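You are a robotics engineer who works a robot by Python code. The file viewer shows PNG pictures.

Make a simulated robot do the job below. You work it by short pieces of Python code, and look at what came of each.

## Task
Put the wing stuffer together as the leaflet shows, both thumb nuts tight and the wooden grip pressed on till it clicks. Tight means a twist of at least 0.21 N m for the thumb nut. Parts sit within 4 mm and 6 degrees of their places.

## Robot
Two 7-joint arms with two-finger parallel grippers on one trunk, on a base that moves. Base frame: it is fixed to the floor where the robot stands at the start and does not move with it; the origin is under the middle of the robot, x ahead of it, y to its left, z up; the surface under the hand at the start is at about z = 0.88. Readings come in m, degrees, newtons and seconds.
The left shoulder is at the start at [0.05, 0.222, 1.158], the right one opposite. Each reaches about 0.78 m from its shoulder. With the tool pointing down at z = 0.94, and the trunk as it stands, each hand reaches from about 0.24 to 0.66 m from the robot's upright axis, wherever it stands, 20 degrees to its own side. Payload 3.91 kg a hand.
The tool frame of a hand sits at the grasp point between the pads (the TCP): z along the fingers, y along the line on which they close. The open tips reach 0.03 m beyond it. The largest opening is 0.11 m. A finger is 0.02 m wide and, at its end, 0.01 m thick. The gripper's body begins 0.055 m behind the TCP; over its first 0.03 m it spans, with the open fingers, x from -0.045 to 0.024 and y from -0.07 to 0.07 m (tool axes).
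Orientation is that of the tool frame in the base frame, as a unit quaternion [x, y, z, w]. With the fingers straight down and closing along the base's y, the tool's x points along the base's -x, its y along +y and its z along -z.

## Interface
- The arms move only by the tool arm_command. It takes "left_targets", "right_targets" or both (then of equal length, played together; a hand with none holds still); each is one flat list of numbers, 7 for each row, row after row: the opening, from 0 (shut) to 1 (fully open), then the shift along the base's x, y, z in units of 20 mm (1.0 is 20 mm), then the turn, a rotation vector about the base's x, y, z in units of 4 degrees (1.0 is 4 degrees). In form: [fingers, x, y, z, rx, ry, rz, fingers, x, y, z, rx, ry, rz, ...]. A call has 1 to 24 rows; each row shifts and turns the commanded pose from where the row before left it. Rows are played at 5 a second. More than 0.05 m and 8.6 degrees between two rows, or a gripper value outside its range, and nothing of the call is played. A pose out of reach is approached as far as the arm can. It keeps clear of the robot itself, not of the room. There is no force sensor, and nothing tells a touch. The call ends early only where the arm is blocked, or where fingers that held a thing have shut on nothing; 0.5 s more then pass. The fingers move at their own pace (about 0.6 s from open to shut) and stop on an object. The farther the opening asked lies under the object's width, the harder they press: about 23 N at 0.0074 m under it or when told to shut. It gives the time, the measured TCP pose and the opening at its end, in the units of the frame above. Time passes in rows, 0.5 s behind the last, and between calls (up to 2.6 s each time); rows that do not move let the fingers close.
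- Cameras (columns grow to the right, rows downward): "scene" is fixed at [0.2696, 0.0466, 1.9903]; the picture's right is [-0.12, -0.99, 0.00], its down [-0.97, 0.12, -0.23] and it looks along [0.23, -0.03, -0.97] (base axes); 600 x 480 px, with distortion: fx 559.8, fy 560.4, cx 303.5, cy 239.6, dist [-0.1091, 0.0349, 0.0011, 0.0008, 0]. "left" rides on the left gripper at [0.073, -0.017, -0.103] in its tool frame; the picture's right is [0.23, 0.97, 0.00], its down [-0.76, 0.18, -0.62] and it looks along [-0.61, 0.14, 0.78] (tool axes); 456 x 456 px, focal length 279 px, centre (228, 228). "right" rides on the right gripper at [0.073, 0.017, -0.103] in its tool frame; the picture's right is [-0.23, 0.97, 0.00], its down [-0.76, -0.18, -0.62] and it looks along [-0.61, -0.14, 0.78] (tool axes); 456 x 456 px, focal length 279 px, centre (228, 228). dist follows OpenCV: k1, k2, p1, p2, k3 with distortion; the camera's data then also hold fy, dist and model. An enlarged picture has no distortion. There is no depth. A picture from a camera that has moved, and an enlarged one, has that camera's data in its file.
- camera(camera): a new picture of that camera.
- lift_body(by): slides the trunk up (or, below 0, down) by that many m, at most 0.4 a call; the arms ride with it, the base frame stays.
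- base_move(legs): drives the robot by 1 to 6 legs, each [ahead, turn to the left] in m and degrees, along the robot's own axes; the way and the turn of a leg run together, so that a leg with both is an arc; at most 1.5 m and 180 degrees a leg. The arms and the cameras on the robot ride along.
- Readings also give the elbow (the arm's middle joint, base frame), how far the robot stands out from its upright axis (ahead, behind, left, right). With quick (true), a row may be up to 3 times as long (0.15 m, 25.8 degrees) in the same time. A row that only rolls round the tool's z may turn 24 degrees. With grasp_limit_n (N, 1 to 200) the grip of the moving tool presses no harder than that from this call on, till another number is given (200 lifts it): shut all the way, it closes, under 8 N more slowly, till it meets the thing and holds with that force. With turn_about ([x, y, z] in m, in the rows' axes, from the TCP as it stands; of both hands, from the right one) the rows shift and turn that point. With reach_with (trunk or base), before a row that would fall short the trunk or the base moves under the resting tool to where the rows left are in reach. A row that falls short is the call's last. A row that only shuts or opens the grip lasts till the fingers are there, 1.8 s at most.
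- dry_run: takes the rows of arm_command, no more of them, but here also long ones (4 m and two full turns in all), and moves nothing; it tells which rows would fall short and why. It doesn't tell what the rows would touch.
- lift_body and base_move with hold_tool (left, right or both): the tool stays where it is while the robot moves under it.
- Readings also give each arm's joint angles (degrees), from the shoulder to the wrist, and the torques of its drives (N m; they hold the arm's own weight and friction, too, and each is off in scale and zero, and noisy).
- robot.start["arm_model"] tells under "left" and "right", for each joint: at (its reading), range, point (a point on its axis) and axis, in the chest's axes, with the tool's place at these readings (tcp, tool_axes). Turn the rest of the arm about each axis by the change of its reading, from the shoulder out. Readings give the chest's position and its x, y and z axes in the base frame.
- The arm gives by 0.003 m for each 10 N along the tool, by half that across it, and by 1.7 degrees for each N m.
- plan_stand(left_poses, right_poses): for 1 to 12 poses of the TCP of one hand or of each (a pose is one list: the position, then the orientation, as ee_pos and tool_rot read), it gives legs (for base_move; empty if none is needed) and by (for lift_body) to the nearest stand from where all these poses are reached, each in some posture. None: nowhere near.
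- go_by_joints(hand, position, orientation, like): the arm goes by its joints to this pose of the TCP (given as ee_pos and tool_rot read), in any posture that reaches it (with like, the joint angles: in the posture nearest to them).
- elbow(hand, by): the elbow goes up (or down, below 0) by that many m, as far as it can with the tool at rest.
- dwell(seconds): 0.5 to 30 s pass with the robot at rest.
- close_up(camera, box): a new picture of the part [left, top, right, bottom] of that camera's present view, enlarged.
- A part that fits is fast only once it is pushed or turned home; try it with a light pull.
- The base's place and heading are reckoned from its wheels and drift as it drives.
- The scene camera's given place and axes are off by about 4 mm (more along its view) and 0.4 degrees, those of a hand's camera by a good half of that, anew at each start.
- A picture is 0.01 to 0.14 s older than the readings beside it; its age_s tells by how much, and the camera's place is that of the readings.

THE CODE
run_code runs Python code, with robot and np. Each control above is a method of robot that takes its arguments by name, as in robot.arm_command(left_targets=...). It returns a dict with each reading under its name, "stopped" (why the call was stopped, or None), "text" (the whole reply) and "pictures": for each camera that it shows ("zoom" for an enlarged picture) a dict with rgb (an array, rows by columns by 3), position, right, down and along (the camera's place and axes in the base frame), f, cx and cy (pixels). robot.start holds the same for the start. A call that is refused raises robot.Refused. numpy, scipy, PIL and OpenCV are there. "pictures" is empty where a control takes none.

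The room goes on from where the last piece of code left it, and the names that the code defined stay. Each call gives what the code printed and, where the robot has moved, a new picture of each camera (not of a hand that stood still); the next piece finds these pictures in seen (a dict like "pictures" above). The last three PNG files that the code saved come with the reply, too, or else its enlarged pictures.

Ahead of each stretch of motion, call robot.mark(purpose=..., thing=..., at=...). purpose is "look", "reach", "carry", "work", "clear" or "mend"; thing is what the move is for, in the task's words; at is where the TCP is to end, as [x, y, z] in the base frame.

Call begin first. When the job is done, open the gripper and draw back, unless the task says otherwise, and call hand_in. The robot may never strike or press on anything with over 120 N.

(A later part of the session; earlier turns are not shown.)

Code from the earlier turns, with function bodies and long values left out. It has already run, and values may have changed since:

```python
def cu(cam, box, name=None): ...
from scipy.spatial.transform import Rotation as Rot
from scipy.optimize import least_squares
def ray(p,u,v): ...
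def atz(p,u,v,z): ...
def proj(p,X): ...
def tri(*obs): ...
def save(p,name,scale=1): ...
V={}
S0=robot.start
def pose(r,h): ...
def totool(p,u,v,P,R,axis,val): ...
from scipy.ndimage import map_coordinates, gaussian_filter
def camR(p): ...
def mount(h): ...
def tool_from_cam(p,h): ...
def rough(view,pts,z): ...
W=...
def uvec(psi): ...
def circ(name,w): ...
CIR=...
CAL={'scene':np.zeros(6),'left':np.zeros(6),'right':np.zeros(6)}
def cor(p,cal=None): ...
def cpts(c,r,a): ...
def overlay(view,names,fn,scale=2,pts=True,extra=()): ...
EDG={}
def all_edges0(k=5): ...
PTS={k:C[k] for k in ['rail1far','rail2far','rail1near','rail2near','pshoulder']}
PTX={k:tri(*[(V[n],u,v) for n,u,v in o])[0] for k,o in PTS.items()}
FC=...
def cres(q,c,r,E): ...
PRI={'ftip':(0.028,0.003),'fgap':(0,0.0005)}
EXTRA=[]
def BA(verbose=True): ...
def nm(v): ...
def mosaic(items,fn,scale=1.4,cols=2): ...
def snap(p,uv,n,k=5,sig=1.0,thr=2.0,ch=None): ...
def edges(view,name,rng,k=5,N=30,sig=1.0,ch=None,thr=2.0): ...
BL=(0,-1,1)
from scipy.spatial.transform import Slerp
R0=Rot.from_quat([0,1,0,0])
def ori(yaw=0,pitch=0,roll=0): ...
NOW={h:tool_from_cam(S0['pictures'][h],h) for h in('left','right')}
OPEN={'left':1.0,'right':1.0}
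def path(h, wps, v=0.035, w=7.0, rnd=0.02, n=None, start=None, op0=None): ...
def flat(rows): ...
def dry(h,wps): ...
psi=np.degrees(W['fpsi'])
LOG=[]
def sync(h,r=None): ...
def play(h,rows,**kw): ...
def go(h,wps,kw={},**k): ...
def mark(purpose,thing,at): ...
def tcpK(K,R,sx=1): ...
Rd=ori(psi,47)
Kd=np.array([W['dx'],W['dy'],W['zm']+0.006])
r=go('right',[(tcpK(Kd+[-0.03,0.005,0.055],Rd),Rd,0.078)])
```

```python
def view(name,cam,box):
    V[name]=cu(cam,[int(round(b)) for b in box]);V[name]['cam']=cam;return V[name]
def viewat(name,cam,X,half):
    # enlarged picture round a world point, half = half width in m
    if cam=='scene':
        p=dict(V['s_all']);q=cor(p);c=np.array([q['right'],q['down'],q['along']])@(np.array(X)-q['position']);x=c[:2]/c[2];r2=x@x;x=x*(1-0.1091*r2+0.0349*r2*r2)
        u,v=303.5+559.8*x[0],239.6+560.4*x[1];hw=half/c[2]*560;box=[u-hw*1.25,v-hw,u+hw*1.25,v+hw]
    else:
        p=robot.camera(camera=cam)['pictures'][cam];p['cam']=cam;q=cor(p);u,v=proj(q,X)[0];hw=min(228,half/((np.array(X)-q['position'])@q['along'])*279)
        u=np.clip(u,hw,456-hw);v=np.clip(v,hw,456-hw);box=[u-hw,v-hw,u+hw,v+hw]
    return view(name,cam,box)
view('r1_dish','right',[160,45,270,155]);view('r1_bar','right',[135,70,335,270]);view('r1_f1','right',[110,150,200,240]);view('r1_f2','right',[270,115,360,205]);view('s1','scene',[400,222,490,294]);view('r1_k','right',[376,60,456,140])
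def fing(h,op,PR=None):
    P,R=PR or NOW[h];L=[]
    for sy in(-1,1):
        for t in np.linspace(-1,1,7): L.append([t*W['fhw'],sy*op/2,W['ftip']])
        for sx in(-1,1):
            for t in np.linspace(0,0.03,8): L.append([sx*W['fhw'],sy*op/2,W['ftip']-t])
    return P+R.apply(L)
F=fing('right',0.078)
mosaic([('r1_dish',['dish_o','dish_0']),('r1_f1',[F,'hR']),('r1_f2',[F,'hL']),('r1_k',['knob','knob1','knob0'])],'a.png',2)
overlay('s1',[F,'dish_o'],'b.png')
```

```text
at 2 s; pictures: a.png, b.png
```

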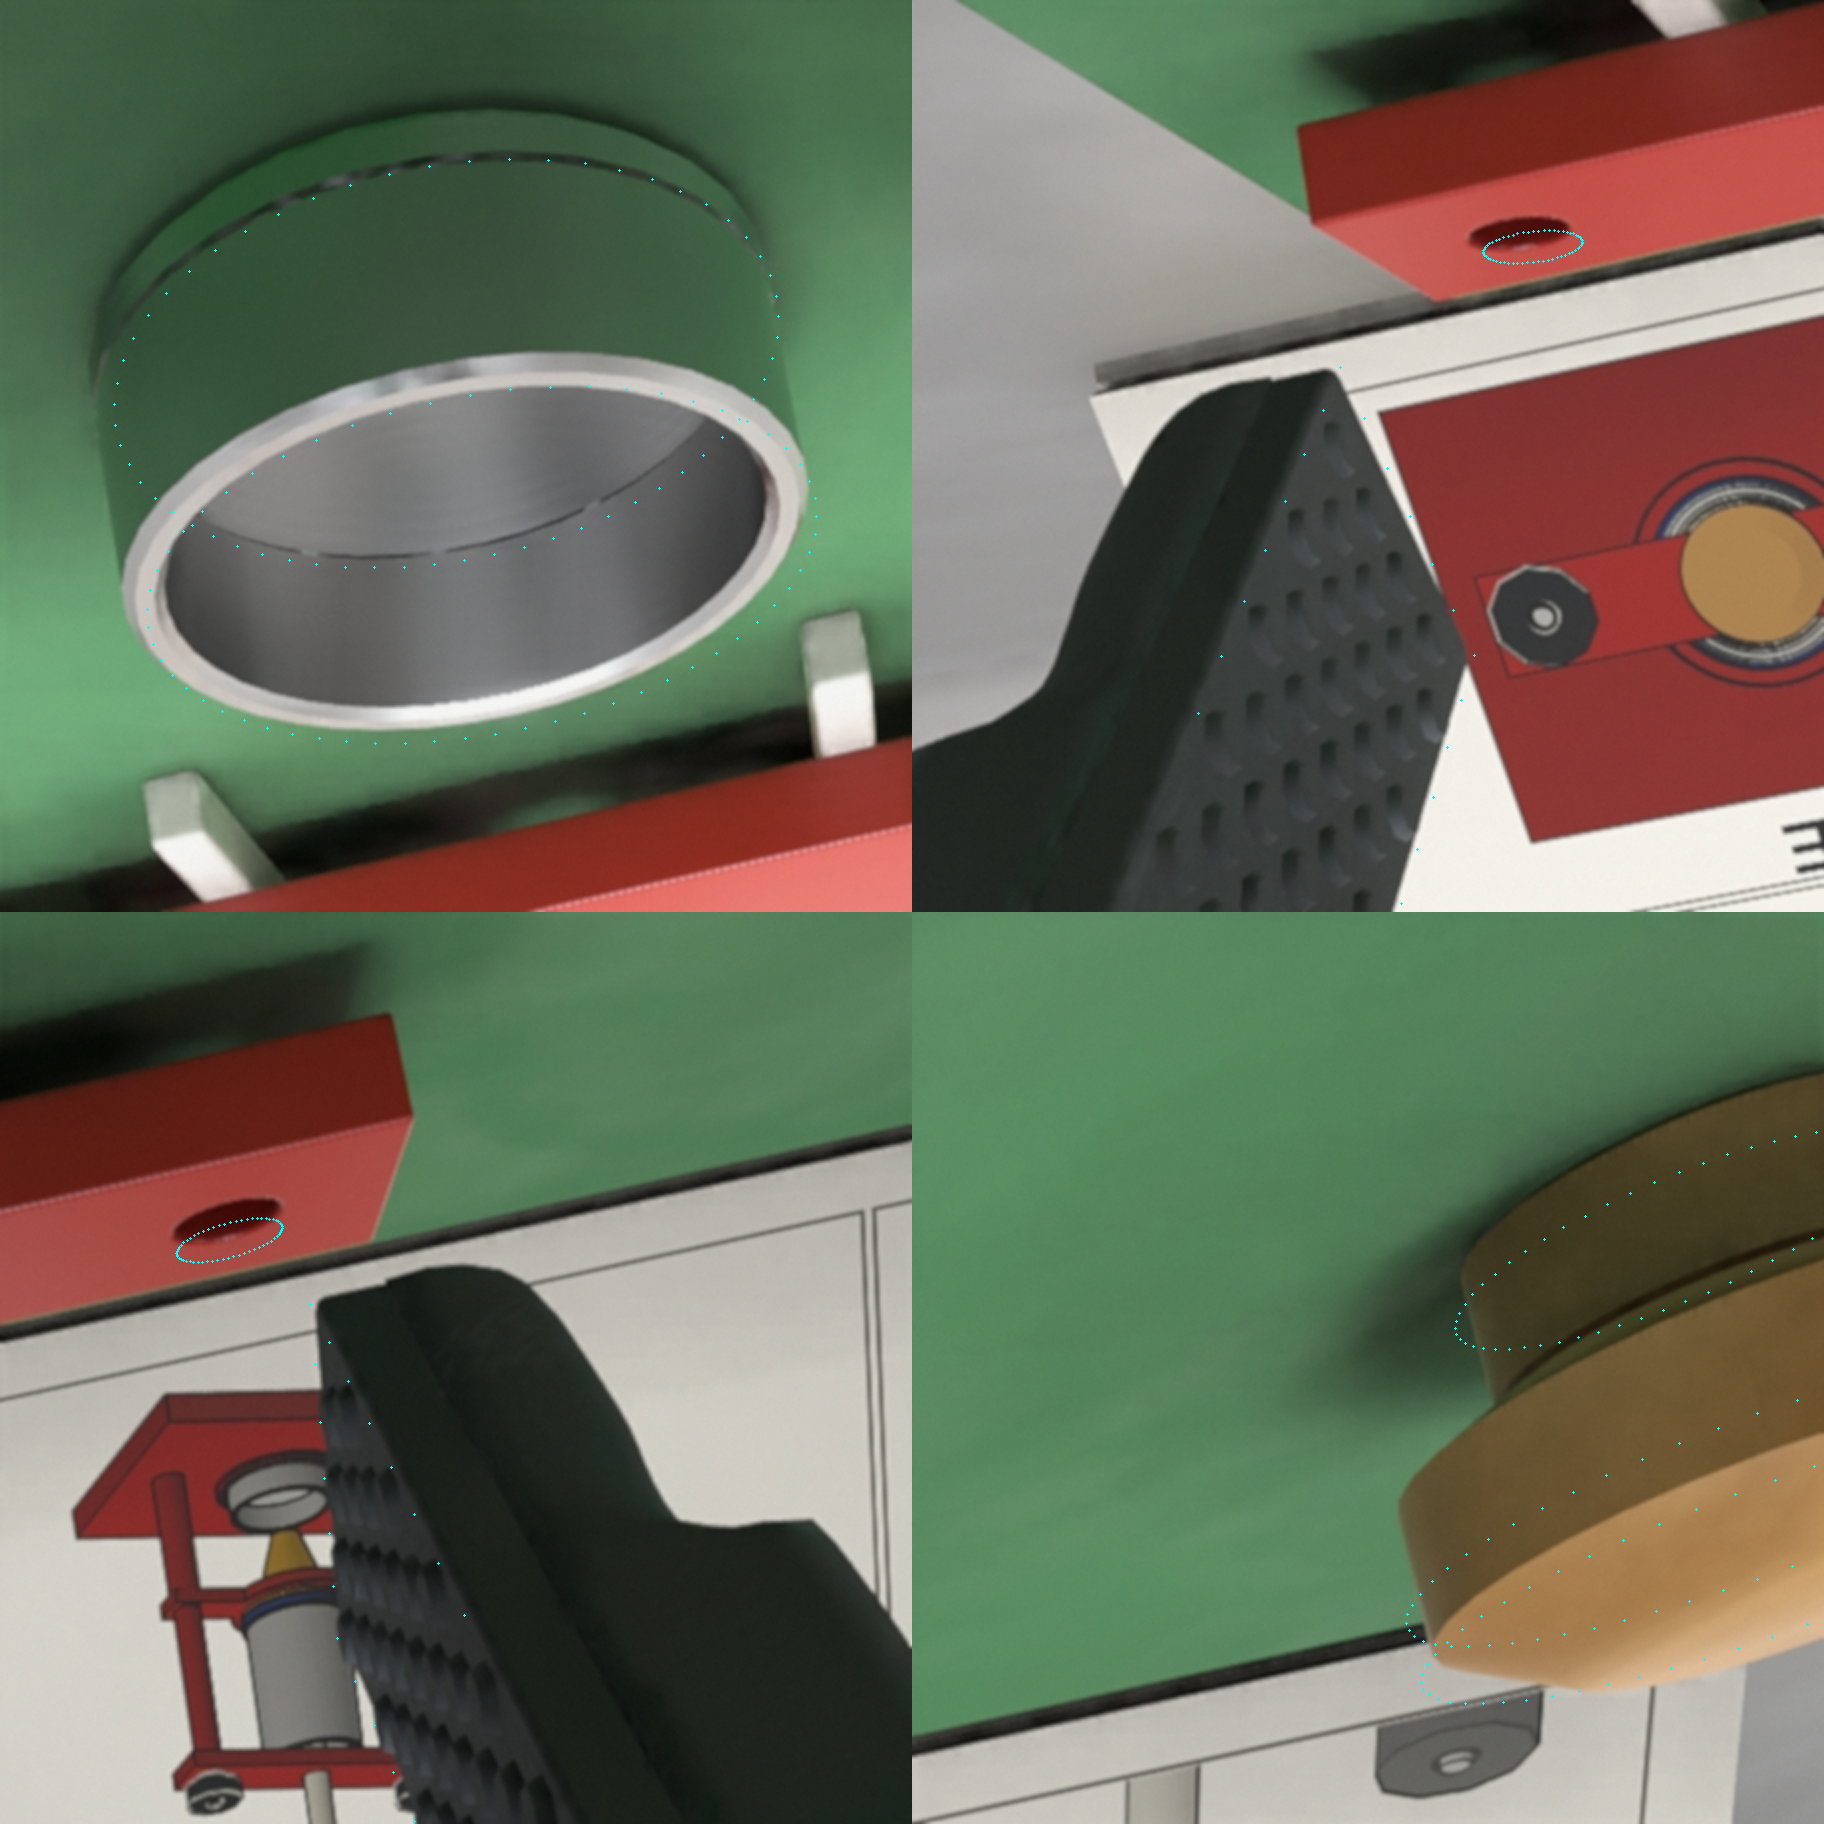

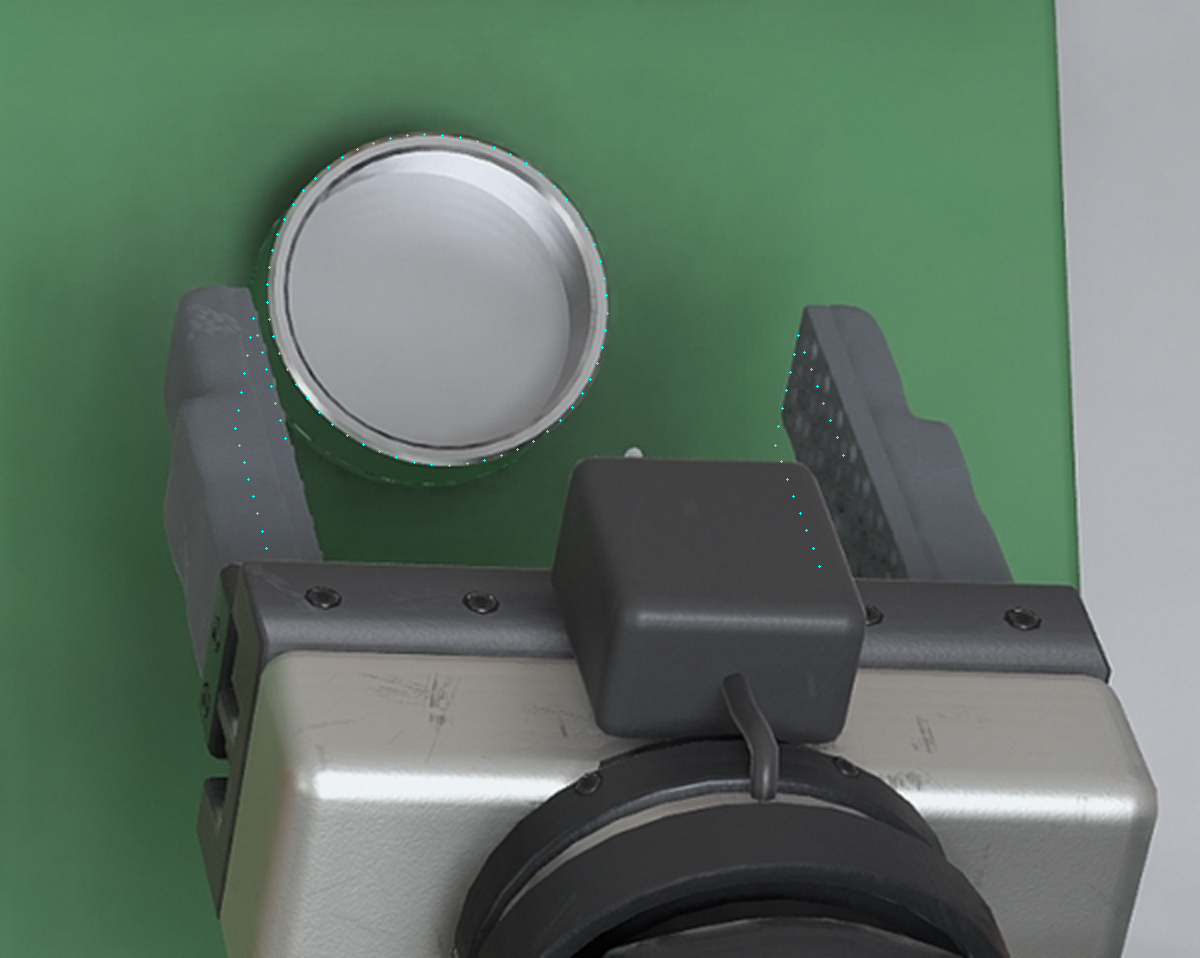

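```python
import inspect
def BA(verbose=True):
    keys=list(W);pk=list(PTS);w0=np.array([W[k] for k in keys])
    x0=np.r_[w0,CAL['scene'],CAL['left'],CAL['right'],np.ravel([PTX[k] for k in pk])];n=len(keys)
    TP={v:(V[v]['tp'] if 'tp' in V[v] else tool_from_cam(V[v],V[v]['cam'])) for v,*_ in FC}
    def un(x): return dict(zip(keys,x[:n])),{'scene':x[n:n+6],'left':x[n+6:n+12],'right':x[n+12:n+18]},dict(zip(pk,x[n+18:].reshape(-1,3)))
    cache={};qc={}
    def f(x,det=False):
        w,cal,px=un(x);res={}
        def q(v):
            k=(v,cal[V[v]['cam']].tobytes())
            if k not in qc: qc[k]=cor(V[v],cal)
            return qc[k]
        for (v,nm),E in EDG.items():
            if len(E)<3: continue
            c,r=circ(nm,w);k=(v,nm,c.tobytes(),r,cal[V[v]['cam']].tobytes())
            if k not in cache:
                sc=V[v]['f']/np.linalg.norm(c-q(v)['position'])*1e-3
                cache[k]=cres(q(v),c,r,E)/np.hypot(0.6,0.12*sc)*min(1,np.sqrt(8/len(E)))
            res[(v,nm)]=cache[k]
        for k in pk: res[('pt',k)]=np.concatenate([(proj(q(v),px[k])[0]-(u,vv))/1.5 for v,u,vv in PTS[k]])
        for i,(v,uv,sx,sy,ho) in enumerate(FC):
            P,R=TP[v];res[('fc',v,i)]=(proj(q(v),P+R.apply([sx*w['fhw'],sy*(ho+w['fgap']),w['ftip']]))[0]-uv)/(1.0 if V[v]['cam']=='scene' else V[v]['f']/450)
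        for i,g in enumerate(EXTRA): res[('x',i)]=np.atleast_1d(g(w,q))
        if det: return res
        pr=[(x[:n]-w0)/0.02,cal['scene']/np.r_[.004,.004,.006,[np.radians(.4)]*3],cal['left']/np.r_[.0022,.0022,.004,[np.radians(.23)]*3],cal['right']/np.r_[.0022,.0022,.004,[np.radians(.23)]*3],[(w[k]-m)/s for k,(m,s) in PRI.items()]]
        return np.concatenate(list(res.values())+pr)
    s=least_squares(f,x0,loss='soft_l1',f_scale=1.0,x_scale=1e-3,max_nfev=25)
    w,cal,px=un(s.x);W.update(w);CAL.update(cal);PTX.update(px)
    sd=np.sqrt(np.diag(np.linalg.inv(s.jac.T@s.jac)))
    if verbose:
        print(' '.join('%s=%.4f(%.1f)'%(k,W[k],sd[i]*1e3) for i,k in enumerate(keys) if (verbose is True and sd[i]<0.015) or (verbose is not True and k in verbose)))
        for k in CAL: print(k,CAL[k][:3]*1e3,np.degrees(CAL[k][3:]))
        print({k:round(float(np.sqrt(np.mean(v**2))),1) for k,v in f(s.x,True).items() if np.sqrt(np.mean(v**2))>0.9})
V['s1']['tp']=NOW['right']
FC+=[('s1',(123.3,144.2),-1,1,.039),('s1',(402.7,153.2),-1,-1,.039),('s1',(390.7,206.2),1,-1,.039),
     ('r1_f1',(210,184),1,-1,.039),('r1_f1',(279,328),-1,-1,.039),('r1_f2',(158,194),1,1,.039),('r1_f2',(168,350),-1,1,.039)]
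W.update(dzt=W['dz']-0.0005,drt=0.0248,kr1=0.013)
CIR['dish_t']=('d','dzt','drt')
def man(view,name,pts,s=2,off=(0,0)): EDG[(view,name)]=(np.array(pts,float)-off+0.5)/s-0.5
man('r1_dish','dish_o',[(124,575),(165,495),(250,428),(350,382),(450,358),(550,351),(650,362),(740,393),(795,440)])
man('r1_dish','dish_t',[(200,690),(290,722),(390,730),(500,718),(610,685),(700,640)])
man('r1_dish','dish_0',[(150,245),(250,168),(350,127),(480,109),(600,120),(690,160)])
man('r1_f1','hR',[(1468,240),(1495,221),(1530,216),(1570,226)],off=(912,0))
man('r1_f2','hL',[(173,1236),(205,1210),(245,1199),(281,1206)],off=(0,912))
man('r1_k','knob0',[(1470,1252),(1550,1180),(1650,1118),(1750,1078),(1810,1066)],off=(912,912))
BA(False)
edges('r1_dish','dish_o',(105,255),4);edges('r1_dish','dish_t',(-50,50),4);edges('r1_dish','dish_0',(130,230),4)
edges('r1_f1','hR',(100,260),3,12);edges('r1_f2','hL',(100,260),3,12);edges('r1_bar','h0',(100,260),3,12)
edges('r1_k','knob',(170,260),8,12)
BA()
mosaic([nm('r1_dish'),nm('r1_k')],'a.png',1.6)
```

```text
zm=0.8925(0.4) fx=0.4469(0.4) fy=-0.0021(0.2) fpsi=-0.1562(1.2) fa=0.0600(0.1) zb=0.9071(0.6) zs=0.9844(0.5) zs0=0.9775(0.5) rs_i=0.0194(0.1) rs_o=0.0327(0.1) zt=1.1073(0.6) rt=0.0032(0.1) dx=0.4851(0.4) dy=-0.2389(0.2) dz=0.9094(0.4) dro=0.0257(0.1) nx=0.6264(0.5) ny=0.1721(0.4) nz=0.9641(0.4) nri=0.0159(0.1) nrh=0.0239(0.2) gx=0.5887(0.6) gy=0.3142(0.5) gz=0.8960(0.5) gro=0.0280(0.1) gri=0.0217(0.1) bx=0.6310(0.5) by=0.0929(0.3) bz=0.9759(0.4) bri=0.0221(0.1) px=0.5608(0.5) py=0.0033(0.2) pz=0.9069(0.4) pr=0.0211(0.1) pzt=1.0267(0.7) prt=0.0034(0.1) kx=0.5895(0.4) ky=-0.0751(0.2) kz=0.9177(0.3) kr=0.0200(0.1) kr1=0.0168(0.6) cx=0.5750(0.4) cy=-0.2597(0.2) cpsi=-0.1557(1.4) cz=0.9088(0.2) cr0=0.0074(0.1) cr1=0.0048(0.0) ax=0.5678(0.6) ay=0.2329(0.4) az=0.9074(0.5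) ar=0.0042(0.0) ex=0.4119(0.5) ey=0.1673(0.3) rp0=0.0079(0.1) ftip=0.0313(0.5) fhw=0.0095(0.1) fgap=0.0007(0.1) pz0=0.8924(0.4) hz0=0.8920(0.5) dzt=0.9102(0.6) drt=0.0253(1.0)
scene [-1.9666  0.6905  1.211 ] [0.196  0.0387 0.0249]
left [ 0.6954 -2.3745  7.2974] [ 0.1249  0.0058 -0.0109]
right [ 0.5373 -2.8374  2.0836] [ 0.0091 -0.0726  0.2687]
{('r1_k', 'knob0'): 5.2, ('fc', 's1', 9): 1.7, ('fc', 's1', 10): 1.5, ('fc', 'r1_f2', 14): 2.5}
at 2 s; pictures: a.png
```

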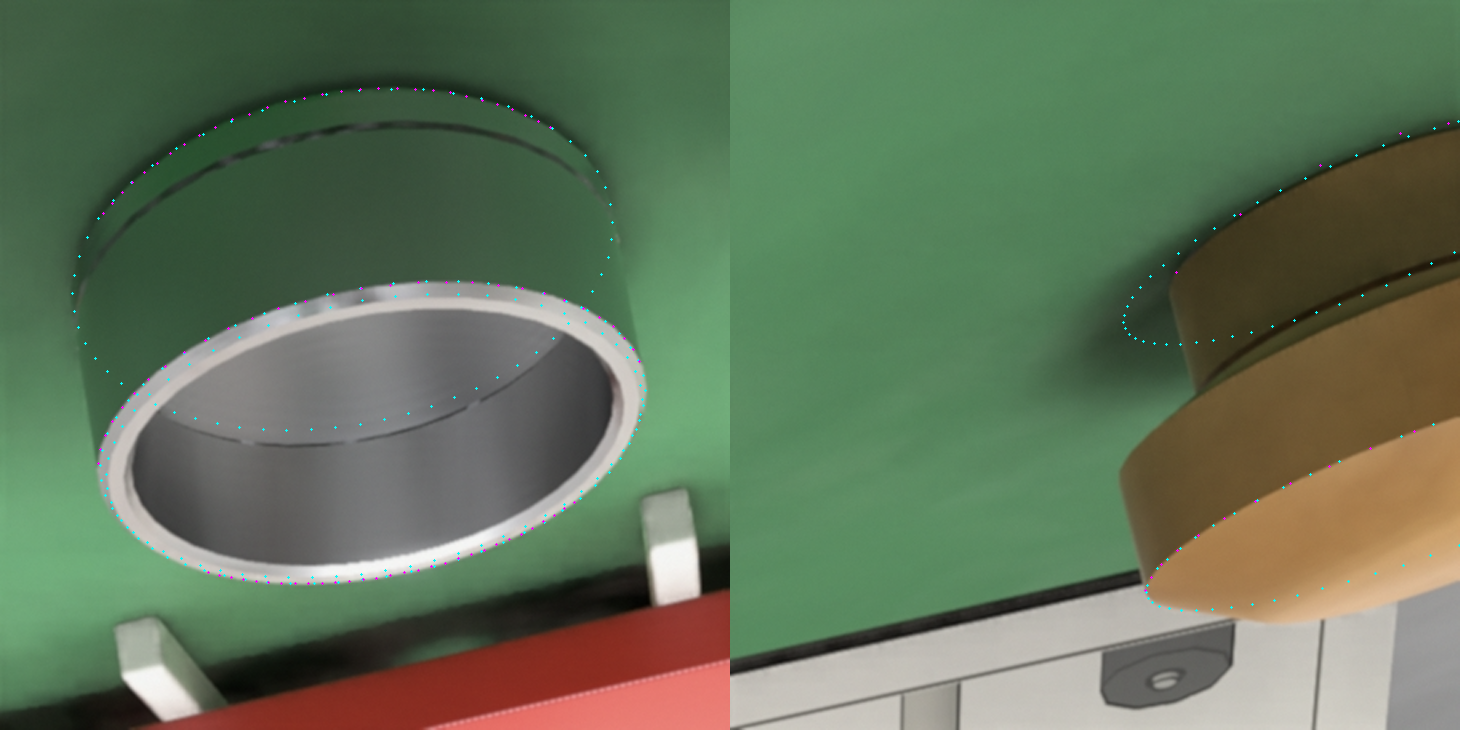

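```python
W.update(kz0=0.8915,kr1=0.013);CIR['knob0']=('k','kz0','kr1');FC.pop()
BA(['zm','kz0','kr1','dx','dy','dz','dzt','ftip','fx','fy','zb'])
Kd=np.array([W['dx'],W['dy'],0.892+0.0065])
rows=path('right',[(tcpK(Kd+[-0.003,0,0.02],Rd),Rd,0.07),(tcpK(Kd,Rd),Rd,0.066)],v=0.02)
r=play('right',rows)
viewat('r2','right',[W['dx'],W['dy'],0.905],0.05)
overlay('r2',['dish_o','dish_0',fing('right',0.066+0.0014)],'a.png')
```

```text
zm=0.8927(0.4) fx=0.4468(0.4) fy=-0.0021(0.2) zb=0.9072(0.6) dx=0.4848(0.4) dy=-0.2389(0.2) dz=0.9095(0.4) kr1=0.0123(0.2) ftip=0.0311(0.5) dzt=0.9103(0.6) kz0=0.8903(0.3)
scene [-1.9224  0.6493  1.0258] [0.1858 0.0366 0.0237]
left [ 0.6655 -2.1541  7.0612] [0.1525 0.0164 0.0023]
right [ 0.5212 -2.6481  1.9257] [ 0.0451 -0.0759  0.2529]
{('r1_k', 'knob0'): 1.6, ('fc', 's1', 9): 1.7, ('fc', 's1', 10): 1.5}
right rows 5 t 3.6 stopped None 
 pos [ 0.4687 -0.2382  0.9259] read [0.4679, -0.2388, 0.9266] err mm [-0.2112 -1.8073 -0.8706] deg [-0.0985 -0.4374  0.022 ] open 0.0671 
 q [82.6, 59.9, -104.4, 126.7, -155.3, 71.9, -87.0] tau [9.11, 0.53, 6.04, 0.89, -0.51, -0.13, 0.08] elbow [0.2131, -0.4709, 1.1289] chest [0.0005, -0.0003, 1.1575]
at 4 s; pictures: scene, right, a.png
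```

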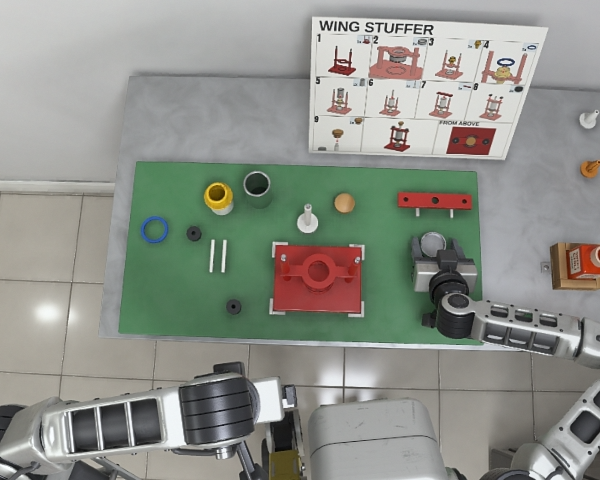

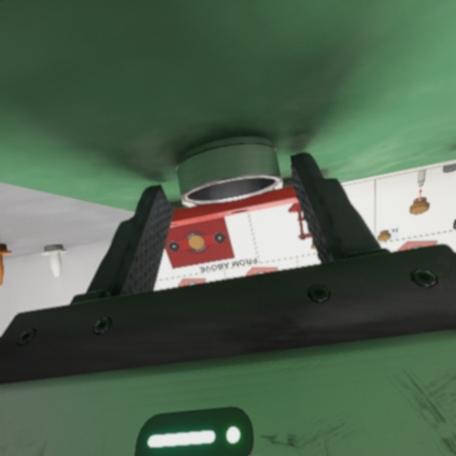

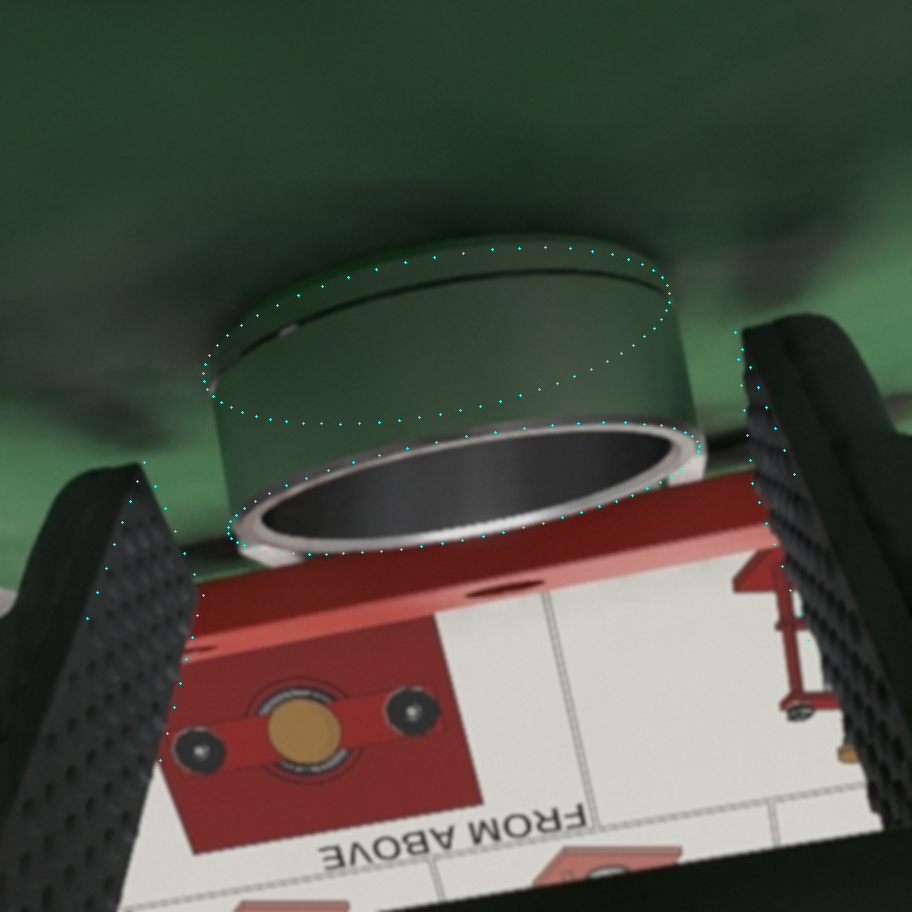

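```python
print('r1 settled',tool_from_cam(V['r1_dish'],'right')[0],'at sync',V['s1']['tp'][0], np.degrees((tool_from_cam(V['r1_dish'],'right')[1]*Rd.inv()).as_rotvec()))
print('r2',tool_from_cam(V['r2'],'right')[0])
sync('right');print(NOW['right'][0],np.degrees((NOW['right'][1]*Rd.inv()).as_rotvec()),'want',tcpK(Kd,Rd))
r=robot.camera(camera='right');print(r['text'])
V['s1']['tp']=tool_from_cam(V['r1_dish'],'right')
viewat('r2','right',[W['dx'],W['dy'],0.905],0.05)
W.update(dz0=0.892);CIR['dish_0']=('d','dz0','dro')
edges('r2','dish_o',(105,255),3);edges('r2','dish_t',(-50,50),4);edges('r2','h0',(100,260),3,12)
BA(['zm','kz0','kr1','dx','dy','dz','dzt','ftip','fx','fy','zb','dz0','pz0','hz0','fgap'])
overlay('r2',['dish_o','dish_0',fing('right',0.066+0.0014)],'a.png')
```

```text
r1 settled [ 0.4429 -0.2309  0.9833] at sync [ 0.4429 -0.2309  0.9833] [-0.0247  0.3646  0.0107]
r2 [ 0.4687 -0.2382  0.9259]
[ 0.4687 -0.2382  0.9259] [-0.0985 -0.4374  0.022 ] want [ 0.4689 -0.2364  0.9268]
taken
zm=0.8930(0.7) fx=0.4471(0.4) fy=-0.0022(0.2) zb=0.9071(0.6) dx=0.4851(0.4) dy=-0.2389(0.2) dz=0.9094(0.4) kr1=0.0123(0.2) ftip=0.0314(0.5) fgap=0.0006(0.1) pz0=0.8926(0.4) hz0=0.8924(0.6) dzt=0.9086(0.4) kz0=0.8904(0.3) dz0=0.8926(0.4)
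scene [-1.9162  0.6778  1.8536] [0.2028 0.0442 0.0557]
left [ 0.7232 -2.5452  7.6137] [ 0.0839 -0.0278  0.0314]
right [ 0.5133 -3.0583  2.3743] [-0.0282 -0.0748  0.2916]
{('r1_k', 'knob0'): 1.6, ('r2', 'h0'): 1.9, ('fc', 's1', 9): 1.8, ('fc', 's1', 10): 1.6}
at 4 s; pictures: a.png
```

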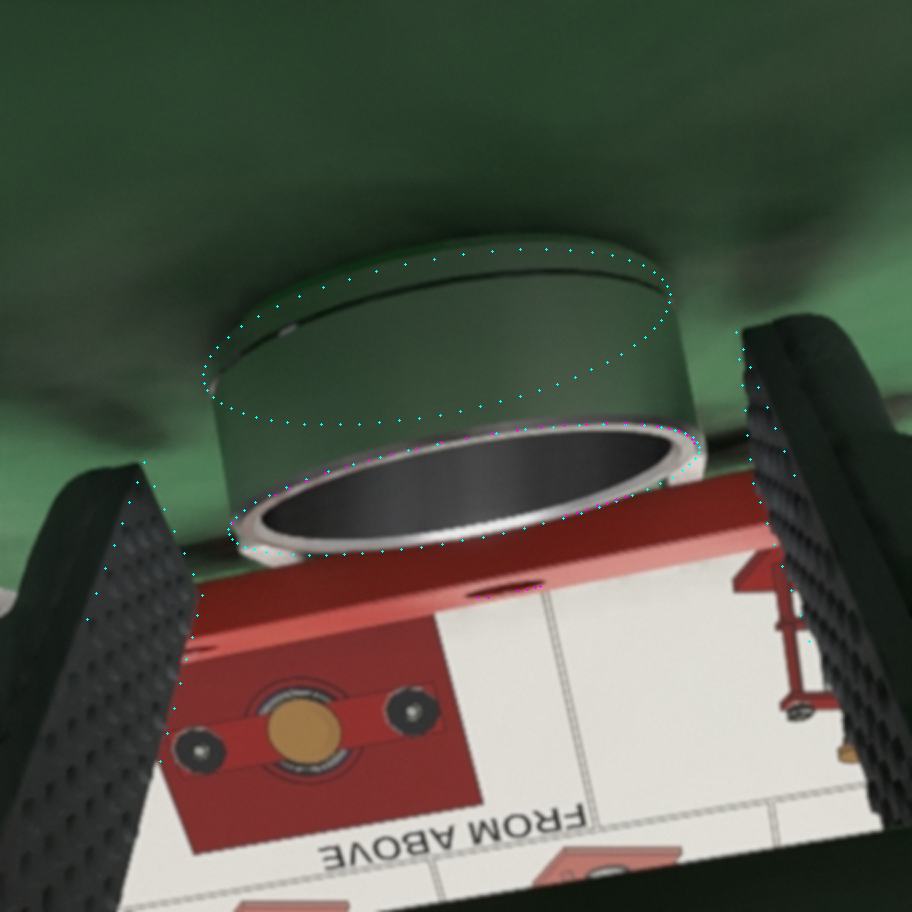

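```python
AM=S0['arm_model']
def fk(h,q,chest=(0,0,1.157)):
    m=AM[h];R=Rot.identity();t=np.zeros(3)
    for a,p,q0,qq in zip(m['axis'],m['point'],m['at'],q):
        a=np.array(a)/np.linalg.norm(a);r=Rot.from_rotvec(a*np.radians(qq-q0));p=np.array(p)
        t=t+R.apply(p-r.apply(p));R=R*r
    return R.apply(m['tcp'])+t+chest,R*Rot.from_matrix(np.array(m['tool_axes']).T)
for h,r in LOG:
    P,R=pose(r,h);Pf,Rf=fk(h,r[h+'_joint angles'])
    print(P,np.degrees((R*Rd.inv()).as_rotvec()),'| fk',Pf,np.degrees((Rf*Rd.inv()).as_rotvec()))
print(LOG[-1][1]['text'])
for v in ['r_bar','r1_dish','r2']: print({k:V[v][k] for k in('position','right','down','along','age_s')})
```

```text
[ 0.4429 -0.2312  0.9838] [ 0.0473  0.1916 -0.0632] | fk [ 0.443  -0.2315  0.9828] [ 0.0022  0.3028 -0.0832]
[ 0.4679 -0.2388  0.9266] [-0.0125 -0.5738 -0.0665] | fk [ 0.4691 -0.2392  0.9265] [-0.0585 -0.5848 -0.1679]
t: 3.6
left_ee_pos: [0.247, 0.1313, 1.2664]
left_tool_rot: [-0.001, 1.0, -0.002, 0.0]
left_opening: 0.1102
left_joint angles: [134.3, 38.2, -75.0, 109.7, -38.9, 112.4, -92.6]
left_joint torques: [7.83, -2.39, 3.48, -3.68, -0.15, -0.02, 0.02]
left_elbow: [0.2222, 0.3914, 1.3323]
right_ee_pos: [0.4679, -0.2388, 0.9266]
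right_tool_rot: [0.072, 0.912, -0.031, 0.402]
right_opening: 0.0671
right_joint angles: [82.6, 59.9, -104.4, 126.7, -155.3, 71.9, -87.0]
right_joint torques: [9.11, 0.53, 6.04, 0.89, -0.51, -0.13, 0.08]
right_elbow: [0.2131, -0.4709, 1.1289]
right joints allow a turn about the tool's z of: [290.0, -110.0]
trunk travel left (down, up): [-0.4, 0.083]
robot x, y, heading: [0.0009, -0.0022, 0.4]
stands out: [0.504, 0.293, 0.456, 0.533]
chest position: [0.0005, -0.0003, 1.1575]
chest axes: [[1.0, 0.0, -0.0001], [0.0, 1.0, 0.0], [0.0001, 0.0, 1.0]]
{'position': array([ 0.2419, -0.1167,  1.2512]), 'right': array([0.2304, 0.9731, 0.0002]), 'down': array([ 0.7603, -0.1802,  0.6241]), 'along': array([ 0.6073, -0.1436, -0.7814]), 'age_s': 0.12}
{'position': array([ 0.322 , -0.1947,  1.0009]), 'right': array([0.3066, 0.9373, 0.1656]), 'down': array([ 0.0405, -0.1866,  0.9816]), 'along': array([ 0.951 , -0.2943, -0.0952]), 'age_s': 0.125}
{'position': array([ 0.3476, -0.202 ,  0.9418]), 'right': array([0.3041, 0.9376, 0.1687]), 'down': array([ 0.0268, -0.1853,  0.9823]), 'along': array([ 0.9523, -0.2942, -0.0815]), 'age_s': 0.137}
at 4 s; pictures: none, as the robot has not moved
```

```python
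MEAS={}
def meas(h,r):
    p=robot.camera(camera=h)['pictures'][h];P1,R1=tool_from_cam(p,h);P2,R2=pose(r,h)
    MEAS[h]=((P1+P2)/2,Rot.concatenate([R1,R2]).mean([0.6,0.4]));return MEAS[h]
# NOW from here on = commanded pose
P0c=(tool_from_cam(S0['pictures']['right'],'right')[0]+pose(S0,'right')[0])/2
d0=P0c-tool_from_cam(S0['pictures']['right'],'right')[0]
NOW['right']=(np.array([0.4687,-0.2382,0.9259])-np.array([-0.2112-0.3466,-1.8073+0.8965,-0.8706+0.1885])*1e-3+d0, Rot.from_rotvec(np.radians([0.0247,-0.3646,-0.0107]))*Rd)
NOW['left']=((tool_from_cam(S0['pictures']['left'],'left')[0]+pose(S0,'left')[0])/2,R0)
def play(h,rows,**kw):
    P,R=NOW[h];rows=np.array(rows,float)
    for x in rows: P=P+x[1:4]*0.02;R=Rot.from_rotvec(np.radians(x[4:7]*4))*R
    assert len(rows)<=24,len(rows)
    r=robot.arm_command(**{h+'_targets':flat(rows)},**kw);OPEN[h]=float(rows[-1][0]);M=meas(h,r);LOG.append((h,r));NOW[h]=(P,R)
    print(h,'rows',len(rows),'t',r['t'],'stopped',r['stopped'],'\n pos',M[0],'meas-cmd mm',((M[0]-P)*1e3).round(1),'deg',np.degrees((M[1]*R.inv()).as_rotvec()).round(2),'open',r[h+'_opening'],'\n q',r[h+'_joint angles'],'tau',r[h+'_joint torques'],'elbow',r[h+'_elbow'],'chest z',r['chest position'][2])
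    if r['stopped']: print(r['text']);NOW[h]=M
    return r
def grip(o): return np.array([[o/0.11,0,0,0,0,0,0]],float)
def dryrows(h,rows): print('dry:',robot.dry_run(**{h+'_targets':flat(rows)})['text'])
def FW(w=0,u=0,z=0):
    s=W['fpsi'];return np.array([W['fx']+w*np.cos(s)-u*np.sin(s),W['fy']+w*np.sin(s)+u*np.cos(s),z])
r=play('right',grip(0.04))
P,R=MEAS['right'];dish_t=R.inv().apply(np.array([W['dx'],W['dy'],0.892])-P);print('dish bottom in tool',dish_t);dish_t[1]=0
def tcp_for(X,R,t): return np.array(X,float)-R.apply(t)
zc=W['zb']+0.013
wp=[(tcp_for([W['dx']-0.005,W['dy']+0.005,zc+0.004],Rd,dish_t),Rd,None),(tcp_for(FW(-0.05,-0.12,zc+0.004),Rd,dish_t),Rd,None),(tcp_for(FW(-0.056,-0.03,zc),Rd,dish_t),Rd,None),(tcp_for(FW(-0.045,0,zc),Rd,dish_t),Rd,None)]
rows=path('right',wp,v=0.028);dryrows('right',rows)
```

```text
right rows 1 t 4.2 stopped None 
 pos [ 0.4682 -0.2385  0.9265] meas-cmd mm [-0.9 -1.7 -0.5] deg [-0.09 -0.15 -0.01] open 0.0511 
 q [82.6, 59.9, -104.4, 126.8, -155.3, 71.9, -87.0] tau [8.7, 0.83, 6.1, 0.97, -0.44, -0.12, 0.08] elbow [0.2131, -0.4709, 1.1289] chest z 1.1575
dish bottom in tool [0.0141 0.0022 0.0356]
dry: every row is in reach
at 4 s; pictures: scene, right
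```

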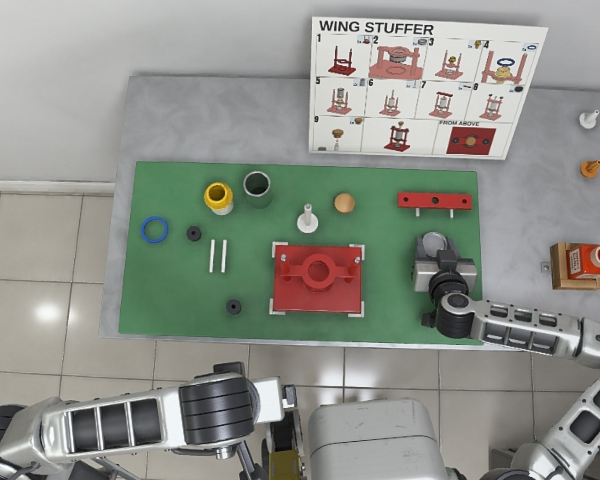

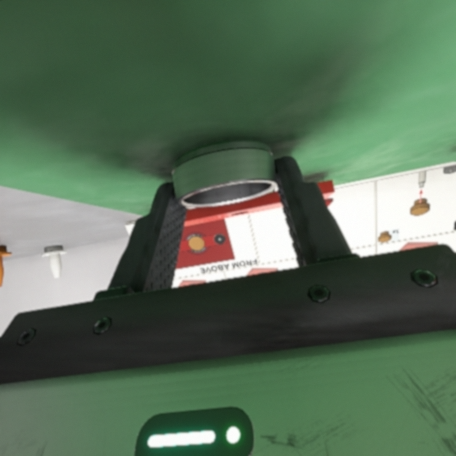

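```python
mark('carry','dish',tcp_for(FW(0,0,W['zb']),Rd,dish_t))
r=play('right',rows)
view('r3','right',[130,70,330,270]);viewat('s3','scene',FW(-0.02,0,0.93),0.075);V['s3']['tp']=MEAS['right']
def heldc(h,t,Rg,dz,r):
    P,R=tool_from_cam(robot.camera(camera=h)['pictures'][h],h);return P+R.apply(t+Rg.inv().apply(cpts(np.array([0,0,dz]),r,np.radians(np.arange(0,360,6)))))
W.update(zseat=W['zb']+0.003)
hc=[heldc('right',dish_t,Rd,0.0005,0.0257),heldc('right',dish_t,Rd,0.0172,0.0257)]
overlay('r3',['seat_o','seat_i','postL0','postR0']+hc,'a.png',2.5);overlay('s3',['seat_o','seat_i','shelf_i']+hc,'b.png')
```

```text
right rows 13 t 7.2 stopped None 
 pos [0.3862 0.0071 0.9539] meas-cmd mm [-0.2 -0.3 -0.8] deg [-0.04 -0.05 -0.15] open 0.0511 
 q [96.2, 4.0, -109.7, 119.9, -131.9, 99.2, -51.7] tau [10.09, 1.17, 5.78, -0.05, -0.49, 0.31, 0.08] elbow [0.3489, -0.2227, 1.1825] chest z 1.158
at 7 s; pictures: scene, right, a.png, b.png
```

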